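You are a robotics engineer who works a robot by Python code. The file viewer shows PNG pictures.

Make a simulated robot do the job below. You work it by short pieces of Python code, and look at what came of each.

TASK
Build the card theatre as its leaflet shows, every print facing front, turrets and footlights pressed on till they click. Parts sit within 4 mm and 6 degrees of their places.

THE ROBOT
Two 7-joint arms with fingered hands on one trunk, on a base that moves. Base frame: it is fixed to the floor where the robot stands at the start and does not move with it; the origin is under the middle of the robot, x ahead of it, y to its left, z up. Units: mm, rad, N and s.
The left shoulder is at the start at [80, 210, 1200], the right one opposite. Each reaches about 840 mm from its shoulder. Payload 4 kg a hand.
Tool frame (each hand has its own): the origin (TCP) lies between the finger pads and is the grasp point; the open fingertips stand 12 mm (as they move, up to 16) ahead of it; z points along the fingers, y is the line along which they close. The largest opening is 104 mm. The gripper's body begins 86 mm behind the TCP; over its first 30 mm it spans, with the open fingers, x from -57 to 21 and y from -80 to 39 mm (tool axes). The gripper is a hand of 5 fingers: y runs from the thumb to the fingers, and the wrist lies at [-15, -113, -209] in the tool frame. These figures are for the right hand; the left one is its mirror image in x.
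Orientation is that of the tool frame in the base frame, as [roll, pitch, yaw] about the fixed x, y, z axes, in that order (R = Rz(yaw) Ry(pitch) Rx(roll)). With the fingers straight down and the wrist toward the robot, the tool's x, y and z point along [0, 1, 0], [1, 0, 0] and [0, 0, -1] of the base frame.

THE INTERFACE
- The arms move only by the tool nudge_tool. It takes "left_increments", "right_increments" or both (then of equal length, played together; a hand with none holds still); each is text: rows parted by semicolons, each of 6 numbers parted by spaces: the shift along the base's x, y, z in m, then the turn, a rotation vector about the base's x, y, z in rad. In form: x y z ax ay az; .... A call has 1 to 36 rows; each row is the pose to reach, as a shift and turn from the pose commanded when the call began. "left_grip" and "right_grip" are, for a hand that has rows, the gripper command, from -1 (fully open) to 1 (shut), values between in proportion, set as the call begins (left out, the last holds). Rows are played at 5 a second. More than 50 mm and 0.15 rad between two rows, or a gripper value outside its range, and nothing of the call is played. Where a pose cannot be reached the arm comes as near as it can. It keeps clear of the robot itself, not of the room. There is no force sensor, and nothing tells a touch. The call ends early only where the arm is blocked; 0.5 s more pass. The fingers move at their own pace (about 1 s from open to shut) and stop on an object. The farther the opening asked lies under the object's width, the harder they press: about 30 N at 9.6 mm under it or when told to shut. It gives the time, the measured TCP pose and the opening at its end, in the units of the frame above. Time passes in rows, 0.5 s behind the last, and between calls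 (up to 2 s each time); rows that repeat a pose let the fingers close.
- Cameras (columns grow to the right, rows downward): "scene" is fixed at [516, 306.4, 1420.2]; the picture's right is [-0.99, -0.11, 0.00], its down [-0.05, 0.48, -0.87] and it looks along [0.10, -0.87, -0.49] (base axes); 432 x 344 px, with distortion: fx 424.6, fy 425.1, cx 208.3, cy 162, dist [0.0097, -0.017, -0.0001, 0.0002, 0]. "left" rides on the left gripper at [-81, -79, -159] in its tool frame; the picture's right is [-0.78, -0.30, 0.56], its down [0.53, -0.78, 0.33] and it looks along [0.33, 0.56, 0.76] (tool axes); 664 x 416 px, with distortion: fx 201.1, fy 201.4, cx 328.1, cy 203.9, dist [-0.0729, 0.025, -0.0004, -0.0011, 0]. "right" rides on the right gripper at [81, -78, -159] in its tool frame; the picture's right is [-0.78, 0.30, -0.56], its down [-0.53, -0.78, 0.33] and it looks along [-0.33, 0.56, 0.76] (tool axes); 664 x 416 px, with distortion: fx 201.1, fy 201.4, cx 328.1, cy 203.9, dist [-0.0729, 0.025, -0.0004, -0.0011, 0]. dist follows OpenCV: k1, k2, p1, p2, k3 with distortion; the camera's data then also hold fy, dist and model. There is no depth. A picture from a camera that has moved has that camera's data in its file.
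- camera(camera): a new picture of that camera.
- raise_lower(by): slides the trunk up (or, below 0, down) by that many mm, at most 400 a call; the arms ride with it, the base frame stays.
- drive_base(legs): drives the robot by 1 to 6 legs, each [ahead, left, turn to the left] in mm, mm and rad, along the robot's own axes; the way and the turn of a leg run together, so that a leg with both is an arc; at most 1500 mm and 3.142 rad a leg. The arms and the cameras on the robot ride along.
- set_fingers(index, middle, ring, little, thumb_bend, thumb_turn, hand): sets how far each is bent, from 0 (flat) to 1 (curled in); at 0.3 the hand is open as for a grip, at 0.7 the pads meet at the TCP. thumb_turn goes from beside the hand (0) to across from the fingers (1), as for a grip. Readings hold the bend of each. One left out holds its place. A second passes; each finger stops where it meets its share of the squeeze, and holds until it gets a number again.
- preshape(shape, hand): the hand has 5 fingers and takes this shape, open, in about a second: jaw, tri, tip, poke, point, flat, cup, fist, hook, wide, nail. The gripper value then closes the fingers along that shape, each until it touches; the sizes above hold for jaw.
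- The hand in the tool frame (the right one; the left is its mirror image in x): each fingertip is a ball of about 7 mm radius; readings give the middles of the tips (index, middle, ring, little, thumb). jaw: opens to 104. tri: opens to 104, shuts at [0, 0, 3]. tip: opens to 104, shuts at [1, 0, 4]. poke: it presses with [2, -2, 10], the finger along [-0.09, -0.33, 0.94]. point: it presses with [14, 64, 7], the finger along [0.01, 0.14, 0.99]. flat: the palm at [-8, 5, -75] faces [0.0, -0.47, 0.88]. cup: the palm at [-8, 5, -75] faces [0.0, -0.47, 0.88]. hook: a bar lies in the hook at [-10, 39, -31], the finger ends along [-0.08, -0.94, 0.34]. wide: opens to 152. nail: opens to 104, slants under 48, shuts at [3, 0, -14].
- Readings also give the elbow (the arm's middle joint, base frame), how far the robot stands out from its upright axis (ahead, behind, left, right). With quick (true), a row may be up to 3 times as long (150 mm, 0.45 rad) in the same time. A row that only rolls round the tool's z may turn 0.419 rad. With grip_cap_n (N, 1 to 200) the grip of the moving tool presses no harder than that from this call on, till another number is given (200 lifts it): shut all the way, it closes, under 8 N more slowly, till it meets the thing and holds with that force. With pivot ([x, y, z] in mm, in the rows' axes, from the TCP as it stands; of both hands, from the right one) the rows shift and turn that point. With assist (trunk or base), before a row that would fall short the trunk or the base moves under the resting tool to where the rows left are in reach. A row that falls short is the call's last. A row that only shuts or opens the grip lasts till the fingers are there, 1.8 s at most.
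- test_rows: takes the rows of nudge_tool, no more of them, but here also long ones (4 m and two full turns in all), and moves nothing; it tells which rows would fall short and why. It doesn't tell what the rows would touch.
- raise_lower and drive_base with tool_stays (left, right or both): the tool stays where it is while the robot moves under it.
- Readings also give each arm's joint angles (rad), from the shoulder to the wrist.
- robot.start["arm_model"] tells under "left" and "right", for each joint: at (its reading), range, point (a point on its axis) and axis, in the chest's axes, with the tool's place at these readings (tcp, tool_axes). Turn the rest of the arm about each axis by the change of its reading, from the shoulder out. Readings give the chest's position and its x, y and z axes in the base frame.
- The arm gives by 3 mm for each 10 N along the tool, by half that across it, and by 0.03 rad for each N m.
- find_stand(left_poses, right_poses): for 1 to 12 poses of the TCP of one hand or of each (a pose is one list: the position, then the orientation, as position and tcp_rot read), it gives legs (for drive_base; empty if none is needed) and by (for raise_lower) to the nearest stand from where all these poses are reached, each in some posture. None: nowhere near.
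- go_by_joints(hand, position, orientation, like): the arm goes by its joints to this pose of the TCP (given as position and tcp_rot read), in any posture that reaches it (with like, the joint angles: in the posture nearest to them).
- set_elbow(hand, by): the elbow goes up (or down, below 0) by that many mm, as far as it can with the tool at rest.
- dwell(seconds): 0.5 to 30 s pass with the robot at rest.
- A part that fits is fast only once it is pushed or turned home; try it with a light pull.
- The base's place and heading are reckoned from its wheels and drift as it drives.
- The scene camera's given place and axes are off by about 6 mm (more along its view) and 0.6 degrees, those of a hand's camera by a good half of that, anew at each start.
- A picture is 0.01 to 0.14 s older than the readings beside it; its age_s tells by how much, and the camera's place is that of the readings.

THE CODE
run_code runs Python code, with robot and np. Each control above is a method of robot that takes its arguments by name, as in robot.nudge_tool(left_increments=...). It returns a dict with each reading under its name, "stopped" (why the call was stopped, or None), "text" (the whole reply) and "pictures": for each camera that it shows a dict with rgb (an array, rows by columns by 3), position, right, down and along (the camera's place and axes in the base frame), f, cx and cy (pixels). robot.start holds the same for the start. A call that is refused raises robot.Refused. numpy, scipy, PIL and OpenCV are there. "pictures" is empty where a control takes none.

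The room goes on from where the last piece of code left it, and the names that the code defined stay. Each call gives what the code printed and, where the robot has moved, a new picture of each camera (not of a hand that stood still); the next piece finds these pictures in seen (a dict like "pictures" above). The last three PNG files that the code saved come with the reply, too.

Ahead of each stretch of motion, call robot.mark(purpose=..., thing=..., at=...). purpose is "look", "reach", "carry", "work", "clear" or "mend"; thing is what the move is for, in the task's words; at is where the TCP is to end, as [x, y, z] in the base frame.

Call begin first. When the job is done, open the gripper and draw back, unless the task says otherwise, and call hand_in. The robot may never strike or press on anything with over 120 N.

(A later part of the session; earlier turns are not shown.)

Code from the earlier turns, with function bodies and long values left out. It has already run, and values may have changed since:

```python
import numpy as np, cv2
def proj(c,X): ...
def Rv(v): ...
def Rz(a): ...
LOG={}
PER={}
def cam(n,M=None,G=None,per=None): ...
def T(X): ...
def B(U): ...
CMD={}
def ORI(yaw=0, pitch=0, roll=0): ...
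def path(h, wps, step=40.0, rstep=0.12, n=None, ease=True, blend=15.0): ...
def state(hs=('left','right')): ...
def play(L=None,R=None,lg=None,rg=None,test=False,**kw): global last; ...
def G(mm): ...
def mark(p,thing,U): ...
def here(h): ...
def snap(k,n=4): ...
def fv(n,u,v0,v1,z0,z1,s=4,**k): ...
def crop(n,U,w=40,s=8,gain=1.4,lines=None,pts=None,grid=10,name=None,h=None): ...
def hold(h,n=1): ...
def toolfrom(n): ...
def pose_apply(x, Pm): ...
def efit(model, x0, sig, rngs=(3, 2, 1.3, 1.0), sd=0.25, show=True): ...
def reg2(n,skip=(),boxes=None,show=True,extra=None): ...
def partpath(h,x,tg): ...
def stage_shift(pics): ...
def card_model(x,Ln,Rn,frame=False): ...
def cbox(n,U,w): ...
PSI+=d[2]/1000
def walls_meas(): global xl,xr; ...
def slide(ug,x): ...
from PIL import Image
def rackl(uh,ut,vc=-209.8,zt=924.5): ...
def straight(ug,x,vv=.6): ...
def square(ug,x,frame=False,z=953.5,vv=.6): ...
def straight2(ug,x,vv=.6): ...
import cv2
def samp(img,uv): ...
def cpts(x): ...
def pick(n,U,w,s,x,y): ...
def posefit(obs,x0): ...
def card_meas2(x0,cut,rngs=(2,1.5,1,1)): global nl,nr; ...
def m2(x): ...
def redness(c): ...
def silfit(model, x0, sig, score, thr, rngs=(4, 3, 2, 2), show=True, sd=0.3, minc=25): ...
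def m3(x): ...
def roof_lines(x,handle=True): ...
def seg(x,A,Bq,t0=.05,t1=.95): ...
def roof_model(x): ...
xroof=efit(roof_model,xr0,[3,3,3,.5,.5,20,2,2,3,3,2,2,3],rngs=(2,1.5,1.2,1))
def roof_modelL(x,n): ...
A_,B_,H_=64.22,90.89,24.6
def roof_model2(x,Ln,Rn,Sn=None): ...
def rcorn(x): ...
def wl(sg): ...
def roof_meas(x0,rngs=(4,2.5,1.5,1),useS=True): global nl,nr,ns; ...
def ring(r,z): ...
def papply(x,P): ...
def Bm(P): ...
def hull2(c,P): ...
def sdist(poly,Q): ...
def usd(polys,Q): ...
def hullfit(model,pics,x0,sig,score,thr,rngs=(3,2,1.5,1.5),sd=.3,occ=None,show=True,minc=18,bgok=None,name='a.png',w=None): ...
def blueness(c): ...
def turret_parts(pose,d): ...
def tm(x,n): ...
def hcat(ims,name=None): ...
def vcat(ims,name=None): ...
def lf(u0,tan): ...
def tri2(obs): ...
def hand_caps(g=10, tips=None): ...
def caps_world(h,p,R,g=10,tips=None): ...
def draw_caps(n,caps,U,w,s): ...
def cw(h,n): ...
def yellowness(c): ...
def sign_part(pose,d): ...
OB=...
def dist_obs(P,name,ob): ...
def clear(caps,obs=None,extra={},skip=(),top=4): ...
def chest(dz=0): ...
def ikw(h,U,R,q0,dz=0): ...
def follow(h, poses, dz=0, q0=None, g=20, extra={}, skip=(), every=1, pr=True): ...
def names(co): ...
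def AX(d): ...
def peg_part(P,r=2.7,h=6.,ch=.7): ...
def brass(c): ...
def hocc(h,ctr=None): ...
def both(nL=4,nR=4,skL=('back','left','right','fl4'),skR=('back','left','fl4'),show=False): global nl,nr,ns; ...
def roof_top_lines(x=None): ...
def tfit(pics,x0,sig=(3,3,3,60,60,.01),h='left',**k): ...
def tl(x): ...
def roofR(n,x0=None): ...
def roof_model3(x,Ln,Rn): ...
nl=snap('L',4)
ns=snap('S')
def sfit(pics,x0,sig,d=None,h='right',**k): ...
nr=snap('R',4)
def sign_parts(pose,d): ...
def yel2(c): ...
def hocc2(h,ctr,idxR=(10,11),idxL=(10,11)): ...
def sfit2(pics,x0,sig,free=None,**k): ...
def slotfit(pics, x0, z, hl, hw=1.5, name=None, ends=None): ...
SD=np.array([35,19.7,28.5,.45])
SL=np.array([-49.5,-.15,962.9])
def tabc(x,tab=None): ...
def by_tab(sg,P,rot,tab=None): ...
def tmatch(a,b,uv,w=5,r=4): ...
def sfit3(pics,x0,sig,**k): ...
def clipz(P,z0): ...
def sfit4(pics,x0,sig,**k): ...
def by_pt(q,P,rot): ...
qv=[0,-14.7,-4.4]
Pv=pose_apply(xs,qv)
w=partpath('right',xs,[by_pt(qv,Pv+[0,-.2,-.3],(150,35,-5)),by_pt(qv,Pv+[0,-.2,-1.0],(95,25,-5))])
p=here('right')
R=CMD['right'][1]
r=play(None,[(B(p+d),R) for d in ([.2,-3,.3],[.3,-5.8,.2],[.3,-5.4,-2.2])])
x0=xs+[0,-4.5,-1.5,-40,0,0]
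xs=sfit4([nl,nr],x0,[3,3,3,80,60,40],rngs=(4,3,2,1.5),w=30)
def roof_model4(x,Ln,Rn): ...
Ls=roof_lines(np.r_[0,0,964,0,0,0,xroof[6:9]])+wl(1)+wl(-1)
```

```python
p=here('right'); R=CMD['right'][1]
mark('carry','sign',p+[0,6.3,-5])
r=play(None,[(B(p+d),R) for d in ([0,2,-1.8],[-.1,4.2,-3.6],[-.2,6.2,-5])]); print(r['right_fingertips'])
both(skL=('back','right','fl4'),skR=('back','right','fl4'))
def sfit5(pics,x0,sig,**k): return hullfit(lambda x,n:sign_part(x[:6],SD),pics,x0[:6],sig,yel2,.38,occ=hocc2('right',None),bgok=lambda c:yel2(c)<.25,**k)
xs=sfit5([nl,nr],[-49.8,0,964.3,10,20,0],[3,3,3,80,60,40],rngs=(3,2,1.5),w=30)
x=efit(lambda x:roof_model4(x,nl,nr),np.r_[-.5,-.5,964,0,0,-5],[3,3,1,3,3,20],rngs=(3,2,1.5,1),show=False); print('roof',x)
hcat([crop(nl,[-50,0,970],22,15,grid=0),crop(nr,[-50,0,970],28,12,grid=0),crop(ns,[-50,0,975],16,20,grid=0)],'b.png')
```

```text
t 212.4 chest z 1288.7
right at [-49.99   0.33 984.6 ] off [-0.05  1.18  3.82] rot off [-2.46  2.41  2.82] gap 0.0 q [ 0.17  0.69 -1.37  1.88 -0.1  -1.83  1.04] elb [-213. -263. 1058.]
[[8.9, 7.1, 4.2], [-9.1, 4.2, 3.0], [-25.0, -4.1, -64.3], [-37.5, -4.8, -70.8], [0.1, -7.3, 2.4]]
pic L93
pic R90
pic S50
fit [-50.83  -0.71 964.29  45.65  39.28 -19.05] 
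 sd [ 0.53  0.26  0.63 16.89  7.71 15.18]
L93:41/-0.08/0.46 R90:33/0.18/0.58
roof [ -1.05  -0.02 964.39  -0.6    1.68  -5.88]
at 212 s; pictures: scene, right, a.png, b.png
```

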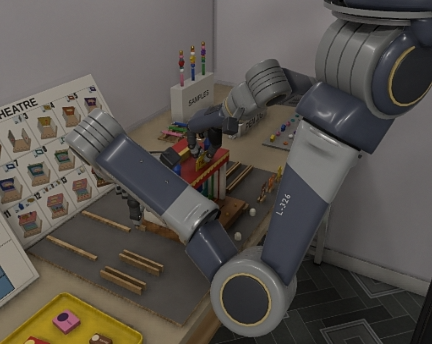

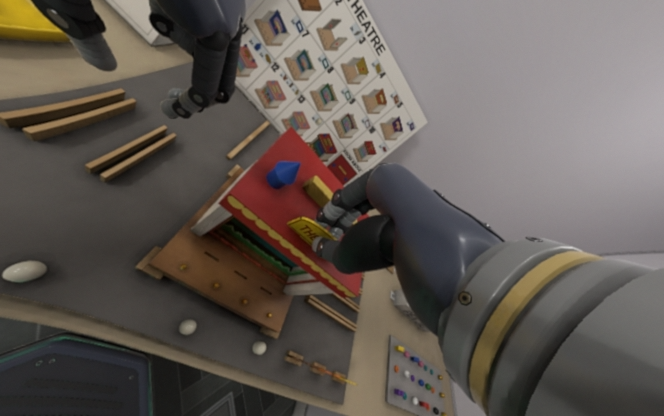

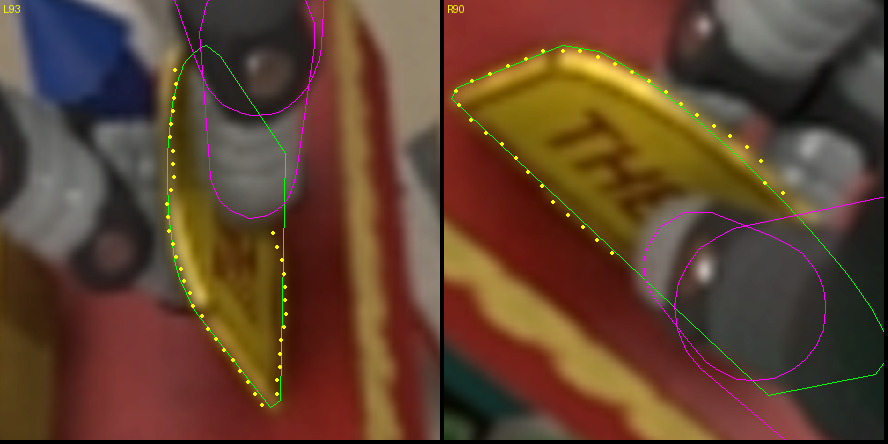

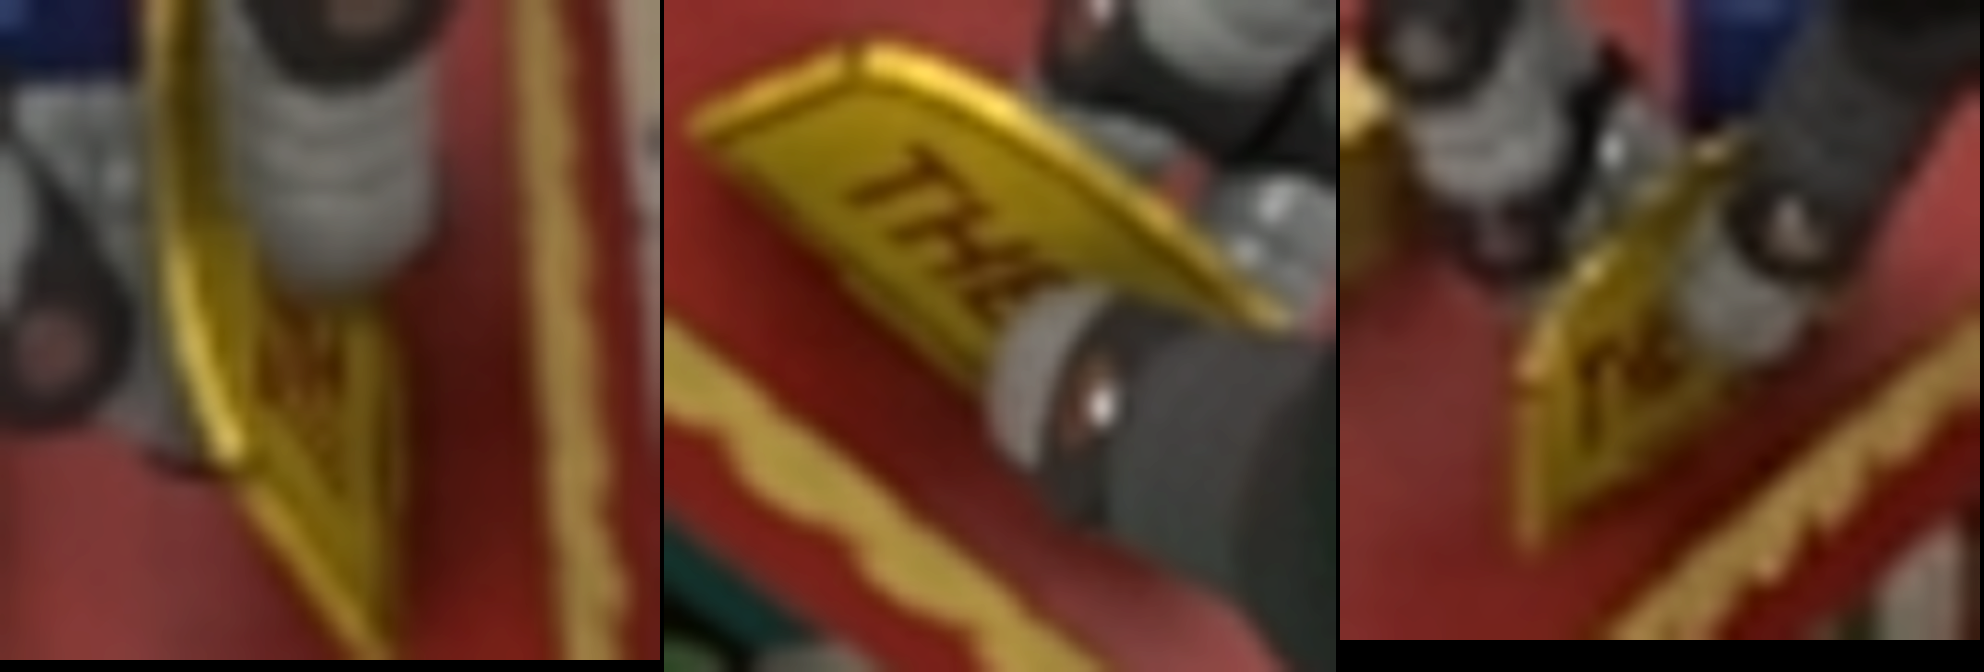

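```python
p=here('right'); R=CMD['right'][1]
mark('carry','sign',p+[0,.6,-1.5])
r=play(None,[(B(p+[0,.6,-1.6]),R)])
mark('clear','sign',here('right'))
r=play(None,hold('right'),rg=G(14)); print(r['right_fingertips'])
both(skL=('back','right','fl4'),skR=('back','right','fl4'))
xs=sfit5([nl,nr],[-50,0,964.3,10,20,0],[3,3,3,80,60,40],rngs=(3,2,1.5),w=30)
x=efit(lambda x:roof_model4(x,nl,nr),np.r_[-.5,-.5,964,0,0,-5],[3,3,1,3,3,20],rngs=(3,2,1.5,1),show=False); print('roof',x)
hcat([crop(nl,[-50,0,970],22,15,grid=0),crop(nr,[-50,0,970],28,12,grid=0),crop(ns,[-50,0,975],16,20,grid=0)],'b.png')
```

```text
t 212.9 chest z 1289.4
right at [-49.84   0.72 984.2 ] off [0.1  0.98 5.02] rot off [-2.33  0.45  2.2 ] gap 0.0 q [ 0.17  0.69 -1.37  1.88 -0.1  -1.83  1.04] elb [-214. -262. 1054.]
t 214.2 chest z 1290.1
right at [-50.92   2.87 981.8 ] off [-0.98  3.13  2.62] rot off [0.47 3.58 3.63] gap 14.5 q [ 0.17  0.69 -1.38  1.88 -0.1  -1.82  1.04] elb [-213. -262. 1056.]
[[8.7, 14.0, 4.4], [-8.8, 13.9, 2.8], [-25.1, -7.1, -58.4], [-36.0, -9.3, -62.8], [-0.3, -14.2, 3.1]]
pic L94
pic R91
pic S51
fit [-49.86  -0.79 964.84  21.34  66.63   6.52] 
 sd [0.23 0.28 0.24 8.   8.41 4.51]
L94:47/0.06/0.57 R91:35/0.15/0.67
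roof [ -0.94   0.07 964.04   0.07   1.17  -8.5 ]
at 214 s; pictures: scene, right, a.png, b.png
```

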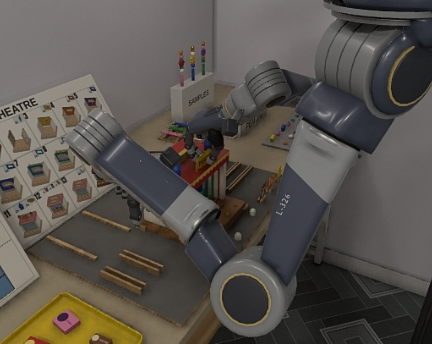

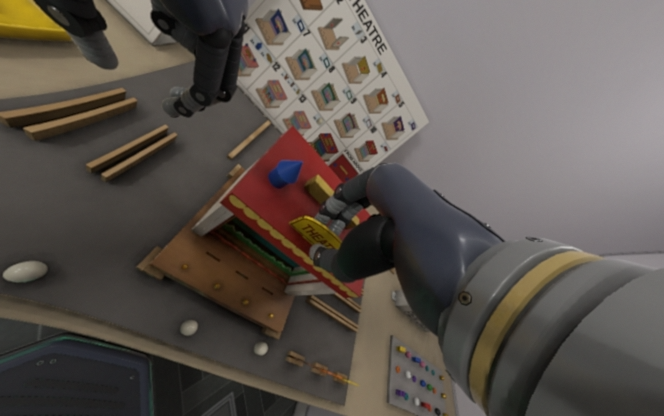

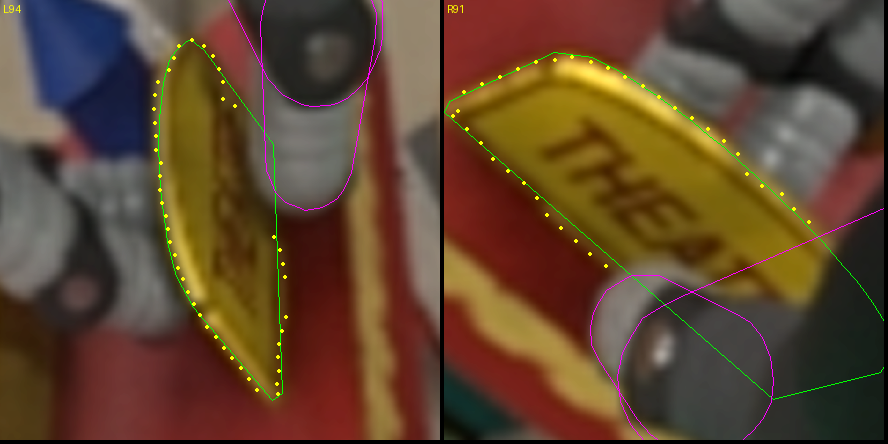

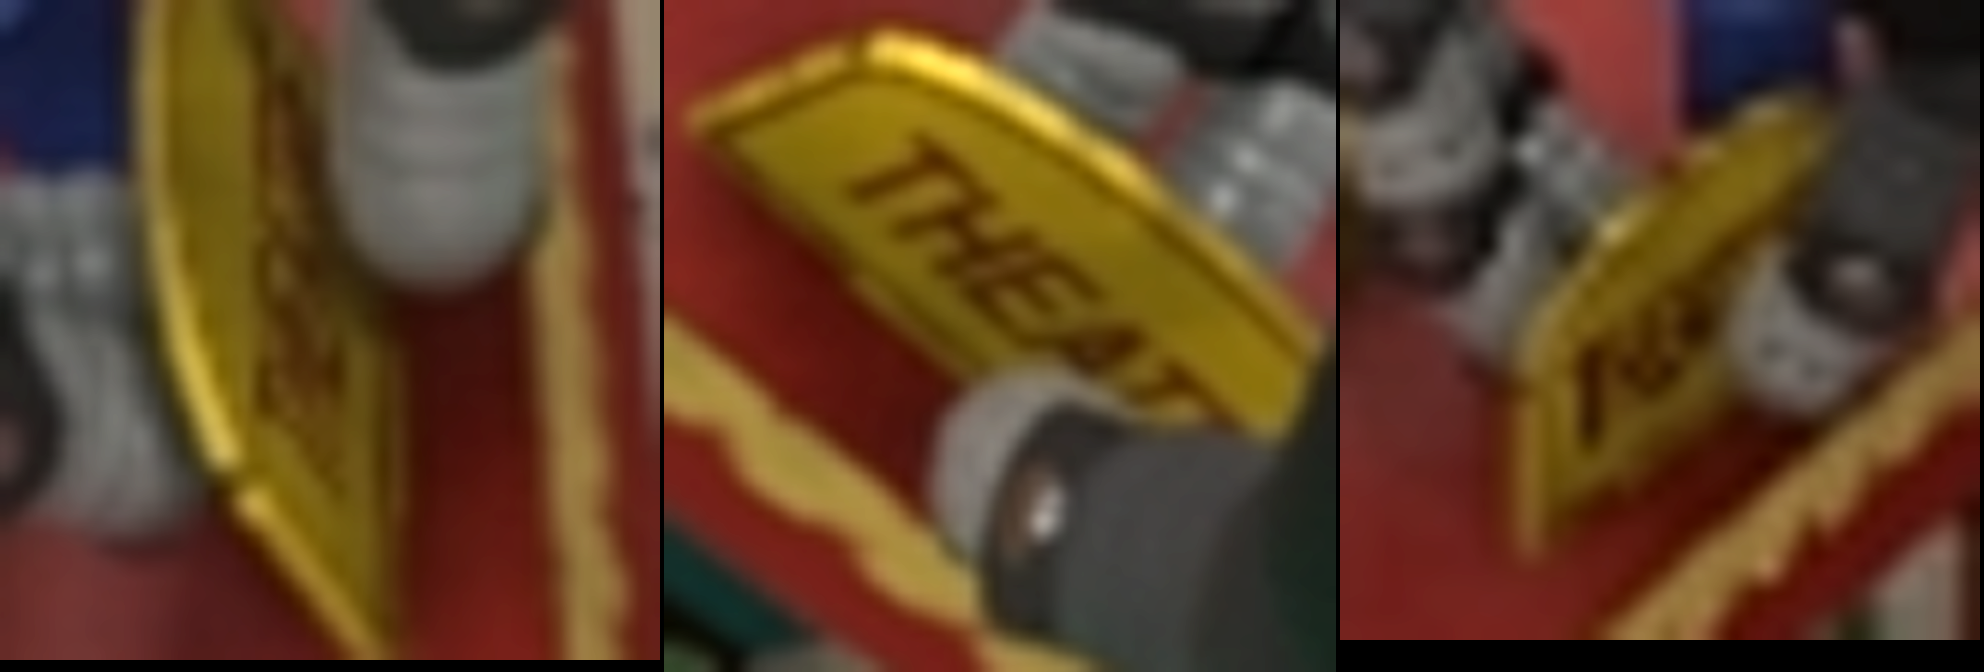

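```python
OB['sign']=([-52,-36,964],[-46,35,994])
OB['body']=([-49,-72.5,833],[60,72.5,950])
def tst(h,poses):
    p0,R0=CMD[h]; from scipy.spatial.transform import Rotation as Ro
    s='; '.join(' '.join('%.4f'%v for v in np.r_[(B(U)-p0)/1000,Ro.from_matrix(R@R0.T).as_rotvec()]) for U,R in poses)
    return robot.test_rows(**{h+'_increments':s})['text']
for ph in (35,45,52):
    R=ORI(0,ph)
    print(ph,tst('right',[(here('right')+[0,0,35],CMD['right'][1]),([-120,-120,1010],ORI(0,20)),([-140,-265,900],R),([-133,-265,838],R),([-133,-265,875],R),([-120,46,875],R),([-72,46,870],R),([-72,46,850],R),([-120,46,880],R),([-133,-150,838],R),([-72,0,850],R)]).split('\n')[0])
    print('   ',clear(caps_world('right',[-72,46,855],R,4)))
```

```text
35 every row is in reach
    [(0.8, 'body', 'i1'), (7.6, 'stage', 't1'), (8.9, 'wallL', 'i2'), (13.5, 'roof', 'i3')]
45 every row is in reach
    [(4.1, 'body', 'i1'), (6.7, 'stage', 't1'), (9.5, 'wallL', 'i2'), (24.0, 'roof', 'i3')]
52 every row is in reach
    [(6.3, 'stage', 't1'), (6.7, 'body', 'i1'), (9.9, 'wallL', 'i1'), (27.7, 'mat', 't1')]
at 214 s; pictures: scene
```

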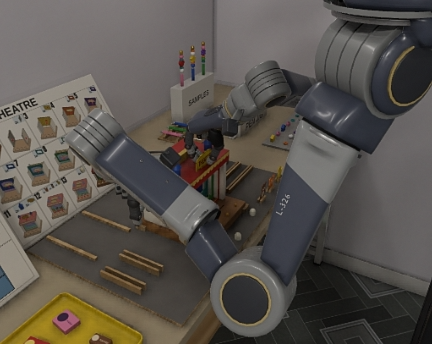

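```python
pl_=here('left'); pr_=here('right'); RF=ORI(0,45)
Rw=[(pr_+[0,0,36],None),([-120,-45,1025],ORI(0,12)),([-150,-215,975],ORI(0,36)),([-145,-265,905],RF)]
Lw=[([-15,168,850],ORI(-75))]
n=len(path('right',Rw,step=36,rstep=.1)); print(n)
Rp=path('right',Rw,n=n); Lp=path('left',Lw,n=n)
for i,(p_,R_) in enumerate(Rp[:6]): print(clear(caps_world('right',T(p_),R_,14),top=2))
print(clear(caps_world('left',[-15,168,850],ORI(-75),32)))
mark('reach','yellow figure',[-145,-265,905])
r=play(Lp,Rp); print(r['right_fingertips'],r['right_bend'])
nl=snap('L',4); nr=snap('R',6); ns=snap('S'); PER[nl]=np.zeros(6); PER[nr]=np.zeros(6); nfig=nr
reg2(nl,skip=('back','right','fl4')); reg2(nr,skip=('back','left','fl4'))
fv(nr,-133,-295,-125,805,875,10); Image.fromarray(np.asarray(fv(nr,-133,-295,-125,805,875,10))).save('a.png')
```

```text
13
[(2.9, 'sign', 'i1'), (20.1, 'roof', 't1')]
[(12.5, 'sign', 'i1'), (36.8, 'turR', 'm1')]
[(26.9, 'sign', 'i1'), (41.2, 'turR', 'm1')]
[(50.7, 'sign', 'i1'), (61.2, 'turR', 'm1')]
[(59.5, 'sign', 'i1'), (62.9, 'roof', 'i1')]
[(61.3, 'roof', 'i1'), (71.6, 'turR', 'i1')]
[(27.6, 'mat', 'i1'), (32.3, 'wallL', 'i2'), (33.8, 'roof', 'i3'), (35.4, 'stage', 'i1')]
t 218.3 chest z 1290.0
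left at [-16.86 168.21 851.6 ] off [-1.86  0.21  1.6 ] rot off [-1.69  4.72  0.98] gap 31.7 q [ 0.87  0.47 -0.99  1.39  1.   -1.43 -1.23] elb [-327.  317. 1021.]
right at [-146.9  -263.68  908.9 ] off [-1.9   1.32  3.9 ] rot off [-1.   -2.2   1.99] gap 14.5 q [ 0.08 -0.84  0.26  1.88 -0.6   0.5   0.7 ] elb [-632. -184. 1105.]
[[8.7, 14.0, 4.4], [-7.3, 14.1, 2.5], [-24.8, -6.8, -56.7], [-36.4, -9.3, -62.8], [0.6, -15.1, 3.1]] [0.64, 0.65, 0.95, 0.96, 0.64, 1.0]
pic L95
pic R92
pic S52
L95 per [ 0.26 -0.38 -0.35  1.82  1.43  0.77] fl1:2/0.7 fl2:2/0.5 fl3:2/0.3 peg1:2/0.2 peg2:2/0.2 peg3:2/0.4 peg4:2/0.1 front:8/0.5 left:3/0.4 fs-1:2/0.2 fe-1-1:1/0.1 fe-11:1/0.2 fs0:2/0.1 fe0-1:1/0.1 fe01:1/0.0 fs1:2/0.4 fe1-1:1/0.0 fe11:1/0.0
R92 per [ 0.26 -0.06  1.1   0.68  1.88 -0.86] fl3:2/0.6 peg3:2/0.1 peg4:2/0.1 front:3/0.3 right:5/0.2 fs-1:2/0.1 fe-1-1:1/0.8 fe-11:1/0.4 fs0:2/0.1 fe0-1:1/0.2 fe01:1/0.2
at 218 s; pictures: scene, right, left, a.png
```

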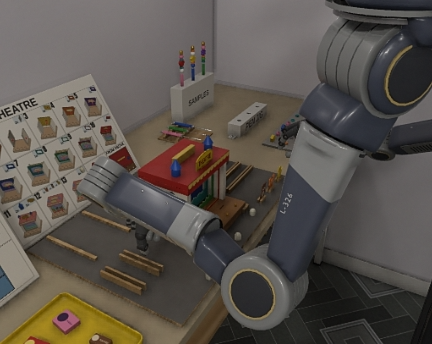

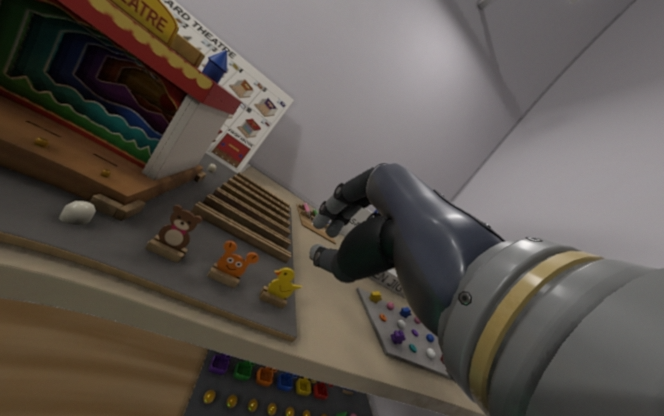

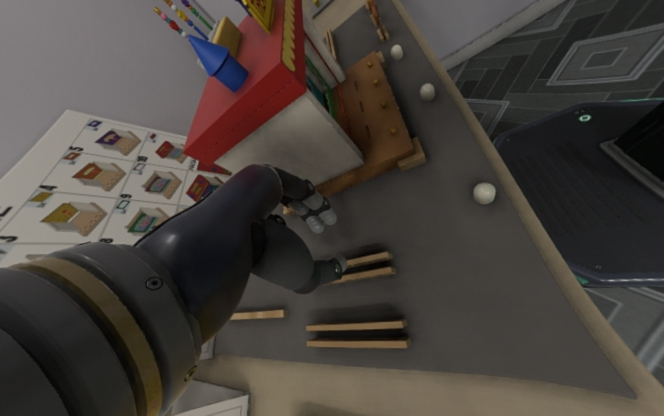

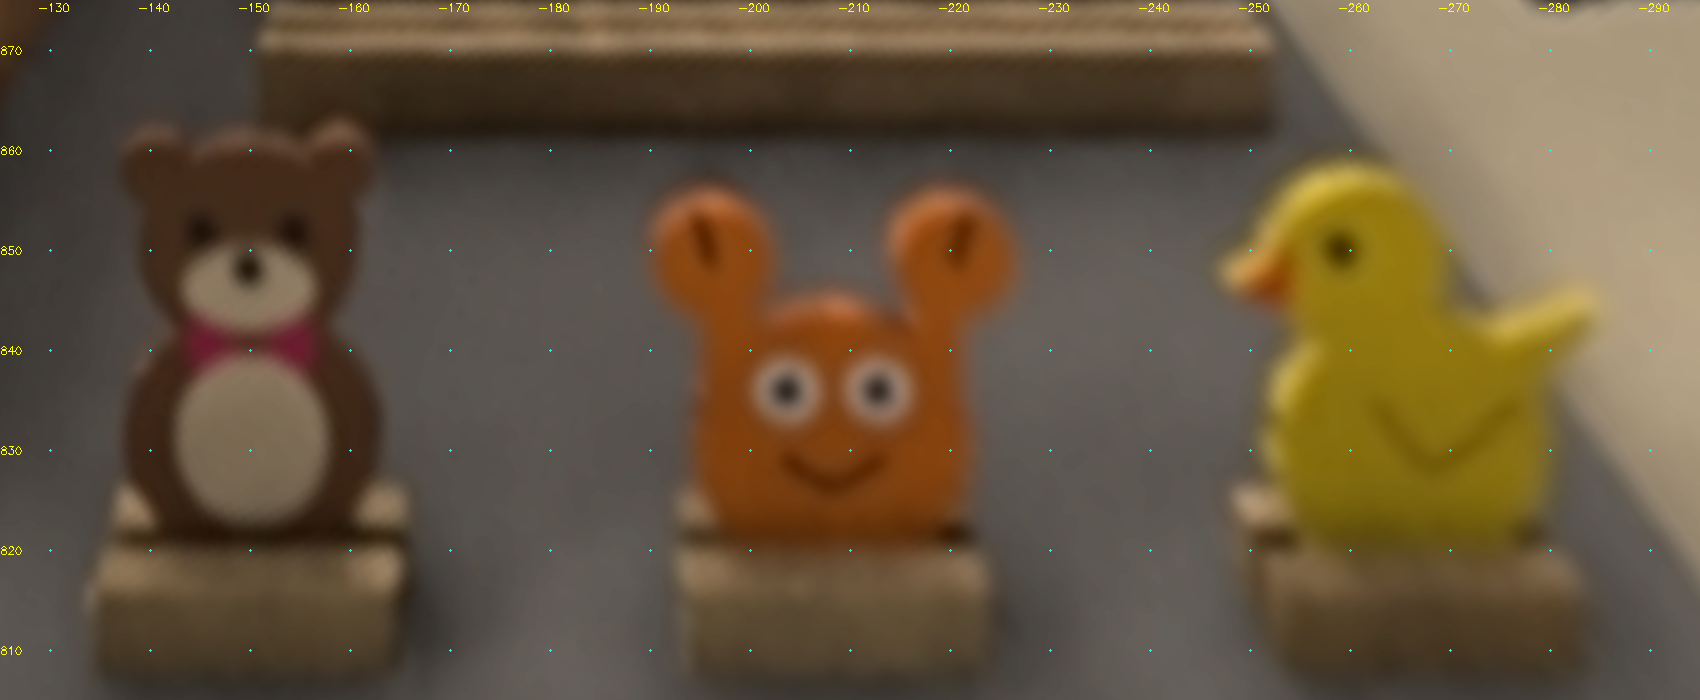

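```python
mark('reach','yellow figure',here('right'))
last=robot.set_fingers(index=0.54,middle=0.54,thumb_bend=0.79,hand='right')
print(last['right_fingertips'],last['right_bend'],last.get('right_shape'),last['right_finger_gap']); print(last['text'][:600]); state()
nr=snap('R',4); PER[nr]=PER[nfig].copy(); ns=snap('S')
crop(nr,here('right'),70,7,grid=0,gain=1.8,name='a.png');
```

```text
[[5.3, 24.2, 3.0], [-10.9, 24.6, 3.9], [-24.8, -6.8, -56.7], [-36.4, -9.3, -62.8], [3.4, 9.0, -4.2]] [0.57, 0.57, 0.95, 0.96, 0.78, 1.0] fingers 2.2
clock: 219.6
left_position: [701.7, -373.1, 851.1]
left_tcp_rot: [-3.14, 0.003, -0.159]
left_finger_gap: 31.7
left_shape: tri
left_bend: [0.59, 0.59, 0.95, 0.96, 0.57, 1.0]
left_fingertips: [[-8.2, 22.3, 4.4], [7.6, 22.6, 4.3], [24.7, -7.1, -55.3], [35.9, -8.3, -62.3], [-0.7, -23.0, 3.2]]
left_joint angles: [0.873, 0.469, -0.986, 1.389, 0.997, -1.429, -1.23]
left_elbow: [479.6, -110.3, 1020.6]
right_position: [406.0, -713.7, 908.8]
right_tcp_rot: [2.359, 0.002, 1.148]
right_finger_gap: 2.2
right_shape: fingers
right_bend: [0.57, 0.57, 0.95, 0.96, 0.78, 1.0]
right_fingertips: [[5.3, 24.2, 3.0],
left at [-16.95 168.17 851.1 ] off [-1.95  0.17  1.1 ] rot off [0.76 3.31 1.98] gap 31.7 q [ 0.87  0.47 -0.99  1.39  1.   -1.43 -1.23] elb [-327.  317. 1021.]
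right at [-146.86 -263.77  908.8 ] off [-1.86  1.23  3.8 ] rot off [-2.    2.81 -0.02] gap 2.2 q [ 0.08 -0.84  0.26  1.88 -0.6   0.5   0.7 ] elb [-631. -188. 1105.]
pic R93
pic S53
at 220 s; pictures: scene, right, a.png
```

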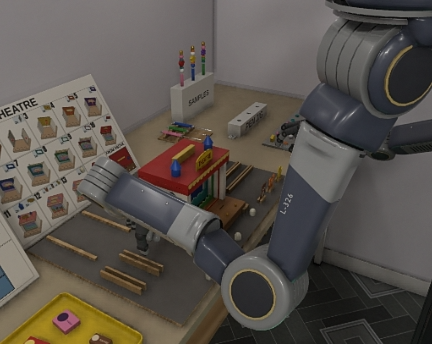

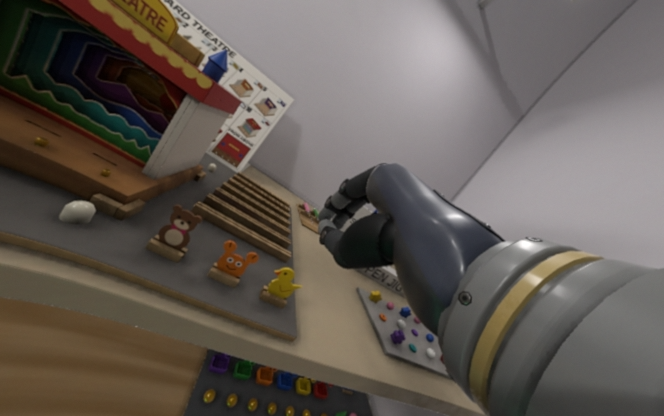

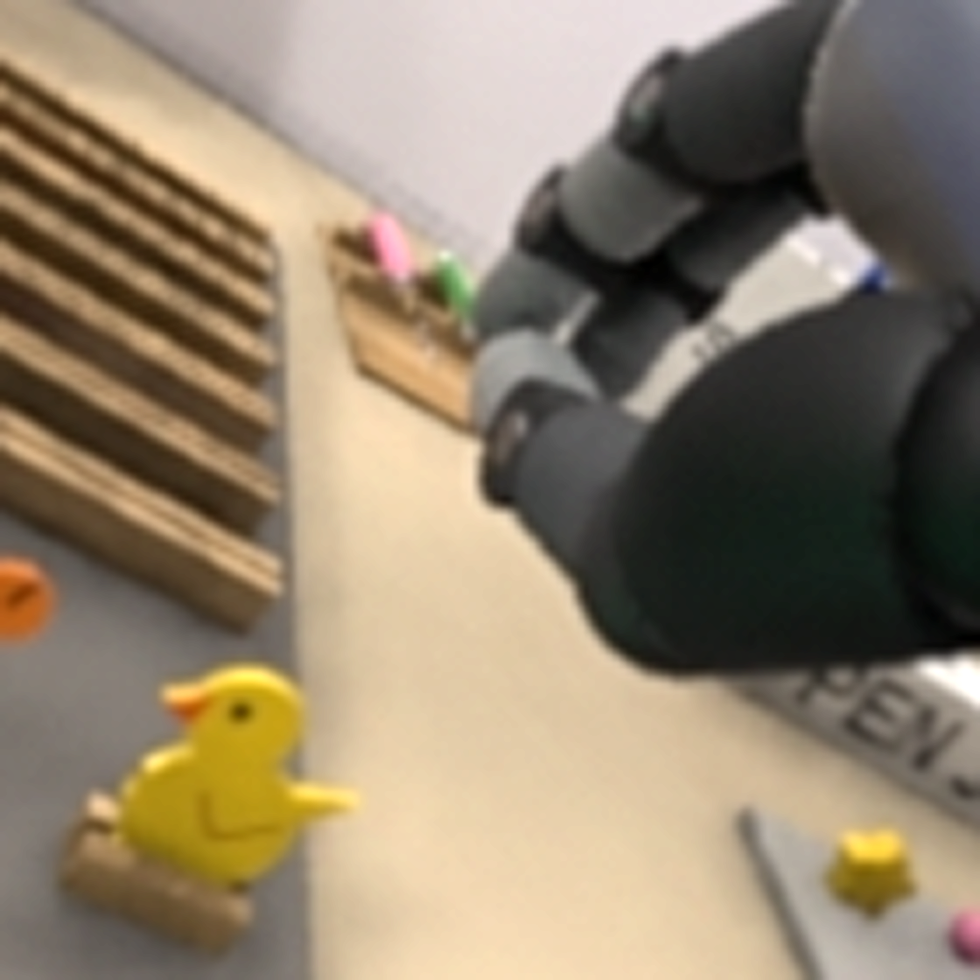

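```python
RF=ORI(0,36); Rs=Rz(PSI).T@RF
t=tst('right',[(here('right'),CMD['right'][1])]); print(t)
import re
tips=np.array(eval(re.search(r'\[\[.*\]\]',t).group(0))); p_,R_=CMD['right']; print((tips-p_)@R_)
TH=np.array([3.4,9,-4.2]); print(Rs@TH)
print(tst('right',[([-146,-268,860],RF),([-146,-268,826],RF),([-146,-268,865],RF),([-135,-100,862],RF),([-125,43,862],RF),([-85,43,862],RF),([-85,43,838],RF),([-85,43,870],RF),([-130,0,880],RF),([-146,-153,826],RF),([-85,-3,838],RF)]))
# figure outlines on their own plane
def outline(n,u,v0,v1,score,thr,z0=821.5,z1=866,s=8):
    vv=np.arange(v1,v0,-1/s); zz=np.arange(z1,z0,-1/s); V,Z=np.meshgrid(vv,zz); U_=u-(Z-821)*.06
    img=samp(LOG[n]['rgb'],proj(cam(n),Bm(np.c_[U_.ravel(),V.ravel(),Z.ravel()]))).reshape(*V.shape,3)
    return img,vv,zz
for nm,(v0,v1) in {'bear':(-170,-130),'crab':(-230,-186),'duck':(-290,-243)}.items():
    im,vv,zz=outline(nfig,-132.5,v0,v1,None,None,z0=808); globals()['im_'+nm]=(im,vv,zz)
hcat([np.clip(cv2.resize(globals()['im_'+k][0],None,fx=1.7,fy=1.7)*2.2,0,255).astype(np.uint8) for k in('bear','crab','duck')],'a.png')
print(T(cam(nfig)['position']),T(toolfrom(nfig)[0]))
```

```text
every row is in reach
right fingertips at the last pose, as now bent (base frame): [[427.0, -717.0, 921.0], [421.0, -732.0, 922.0], [356.0, -718.0, 941.0], [346.0, -726.0, 944.0], [412.0, -712.0, 916.0]]
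[[  6.84  24.5    1.87]
 [ -9.31  25.69   1.64]
 [-23.21  -6.86 -57.77]
 [-34.61  -8.86 -64.02]
 [  5.24   9.84  -5.72]]
[4.81 3.4  8.69]
every row is in reach
right fingertips at the last pose, as now bent (base frame): [[591.0, -503.0, 851.0], [585.0, -519.0, 851.0], [524.0, -507.0, 881.0], [514.0, -515.0, 885.0], [575.0, -498.0, 848.0]]
[-315.49 -183.29  966.67] [-145.92 -264.46  909.28]
at 220 s; pictures: scene, a.png
```

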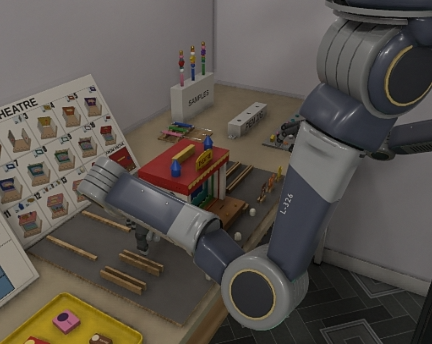

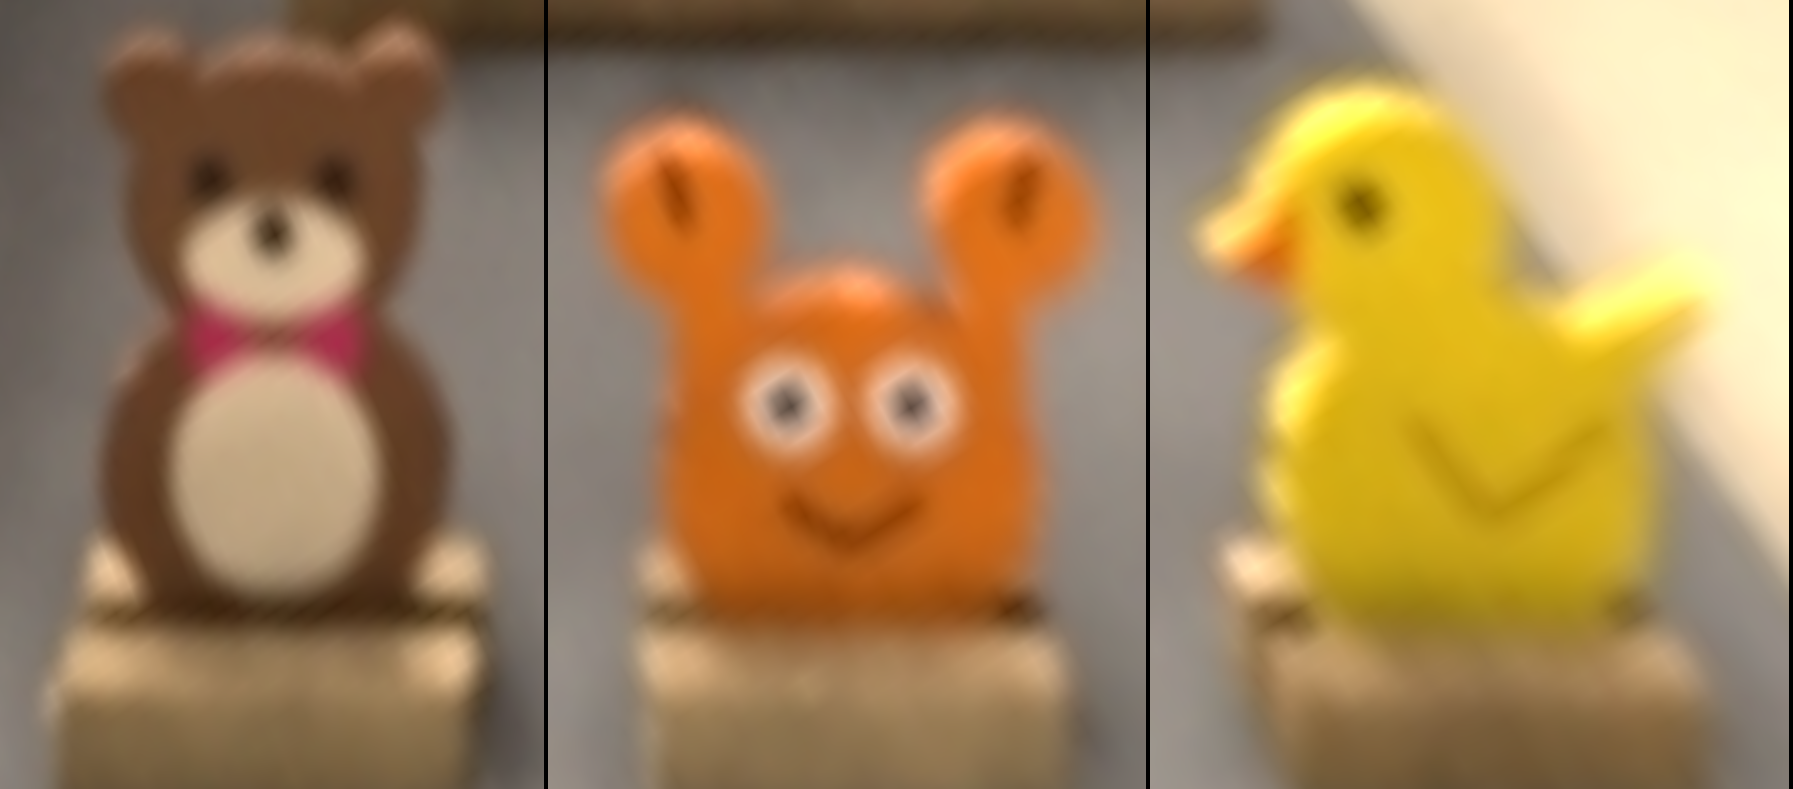

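```python
mark('reach','yellow figure',[-144.5,-262.7,825])
last=robot.set_fingers(index=0.46,middle=0.46,hand='right'); print(last['right_fingertips'],last['right_bend'])
oR=np.array([-1.0,.7,3.8])
w=path('right',[(np.array([-151,-262.7,865])-oR,RF),(np.array([-151,-262.7,835])-oR,None),(np.array([-148.5,-262.7,825])-oR,None)],step=20)
r=play(None,w); print(r['right_fingertips'],r['right_bend'])
def both2(show=False,skR=('back','left','fl4')):
    both(skL=('back','right','fl4'),skR=skR,show=show)
both2(True); print(T(toolfrom(nr)[0]))
HL=[np.array([[-138,vc+15,820.3],[-138,vc-15,820.3],[-125,vc-15,820.3],[-125,vc+15,820.3],[-138,vc+15,820.3]]) for vc in(-150,-207.3,-265)]
hcat([crop(nr,[-132,-230,830],75,6,lines=HL,grid=0,gain=1.8),crop(ns,[-132,-240,830],25,18,lines=HL,grid=0,gain=1.8)],'a.png')
```

```text
[[6.6, 37.8, 4.3], [-10.9, 37.7, 4.0], [-24.8, -6.8, -56.7], [-36.4, -9.3, -62.8], [3.4, 9.0, -4.2]] [0.46, 0.46, 0.95, 0.96, 0.8, 1.0]
t 222.5 chest z 1290.0
right at [-147.73 -260.87  823.1 ] off [-0.23  2.53  1.9 ] rot off [-1.    0.72  1.99] gap 15.9 q [ 0.02 -0.73  0.24  1.68 -0.62  0.42  0.68] elb [-607. -200. 1083.]
[[6.6, 37.8, 4.3], [-10.9, 37.7, 4.0], [-24.8, -6.8, -56.7], [-36.4, -9.3, -62.8], [3.4, 9.0, -4.2]] [0.46, 0.46, 0.95, 0.96, 0.8, 1.0]
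pic L96
pic R94
pic S54
L96 per [ 0.35 -0.42 -0.39  1.72  1.42  0.66] fl1:2/0.6 fl2:2/0.6 fl3:2/0.2 peg1:2/0.2 peg2:2/0.2 peg3:2/0.1 peg4:2/0.1 front:8/0.5 left:3/0.6 fs-1:2/0.1 fe-1-1:1/0.0 fe-11:1/0.2 fs0:2/0.2 fe0-1:1/0.1 fe01:1/0.2 fs1:2/0.5 fe1-1:1/0.0 fe11:1/0.0
R94 per [ 0.44 -0.03  0.06  0.15 -0.06  0.52] peg3:2/1.9 peg4:2/0.4 front:4/0.1 right:6/0.2 fs-1:2/0.1 fe-1-1:1/0.3 fe-11:1/0.9 fs0:2/0.3 fe0-1:1/0.4 fe01:1/0.5
[-147.68 -261.18  823.39]
at 222 s; pictures: scene, right, a.png
```

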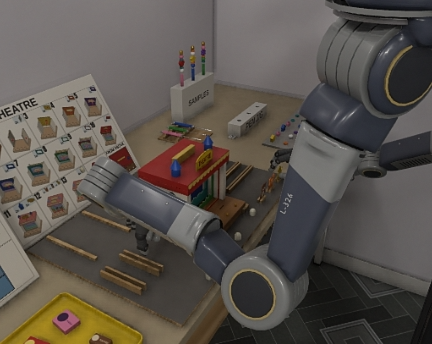

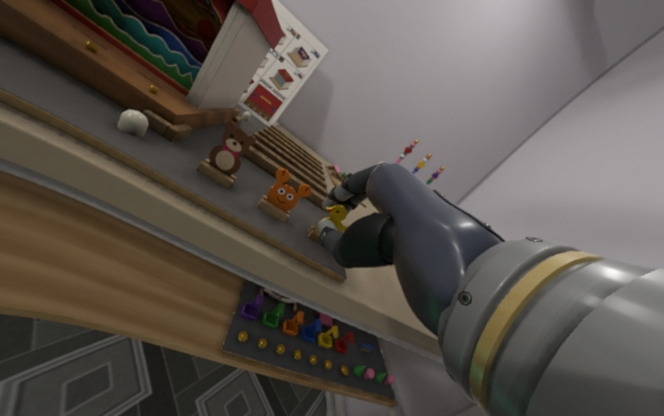

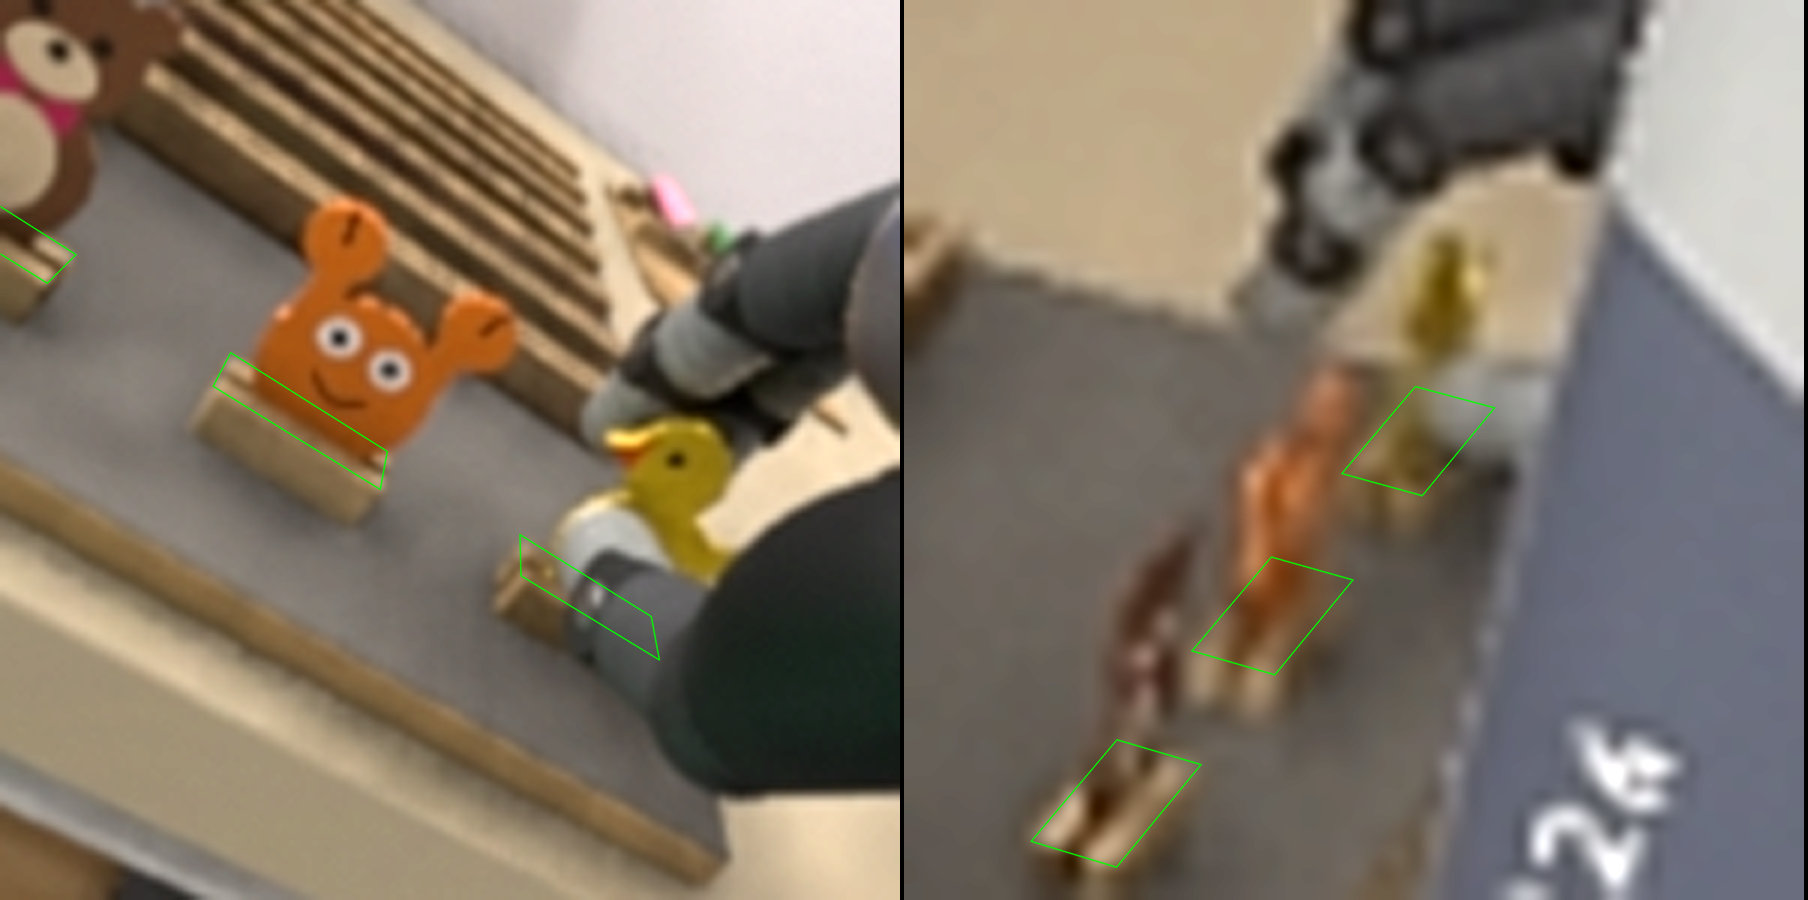

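```python
p=here('right'); mark('reach','yellow figure',[-144.5,-262.7,824.8])
r=play(None,[(B(p+[3.0,-1.6,1.6]),RF)])
last=robot.set_fingers(index=0.68,middle=0.605,hand='right'); print(last['right_fingertips'],last['right_bend'],last['right_finger_gap']); state()
both2(); print(T(toolfrom(nr)[0]))
hcat([crop(nr,[-132,-250,835],45,10,lines=HL,grid=0,gain=1.8),crop(ns,[-132,-255,835],18,25,lines=HL,grid=0,gain=1.8)],'a.png')
```

```text
t 223.2 chest z 1290.0
right at [-144.44 -263.56  824.6 ] off [0.06 1.44 1.8 ] rot off [-1.    2.73  0.98] gap 15.9 q [ 0.01 -0.73  0.25  1.68 -0.63  0.41  0.69] elb [-607. -203. 1081.]
[[6.7, 28.3, 6.9], [-10.9, 24.8, 4.5], [-24.8, -6.8, -56.7], [-36.4, -9.3, -62.8], [3.7, 8.0, -4.1]] [0.52, 0.56, 0.95, 0.96, 0.79, 1.0] 7.3
left at [-16.95 168.17 851.2 ] off [-1.95  0.17  1.2 ] rot off [0.76 3.31 1.98] gap 31.7 q [ 0.87  0.47 -0.99  1.39  1.   -1.43 -1.23] elb [-327.  317. 1021.]
right at [-145.54 -263.06  824.3 ] off [-1.04  1.94  1.5 ] rot off [-2.   -0.28  1.99] gap 7.3 q [ 0.01 -0.73  0.25  1.68 -0.63  0.41  0.69] elb [-612. -201. 1082.]
pic L97
pic R95
pic S55
[-145.15 -263.11  824.73]
at 224 s; pictures: scene, right, a.png
```

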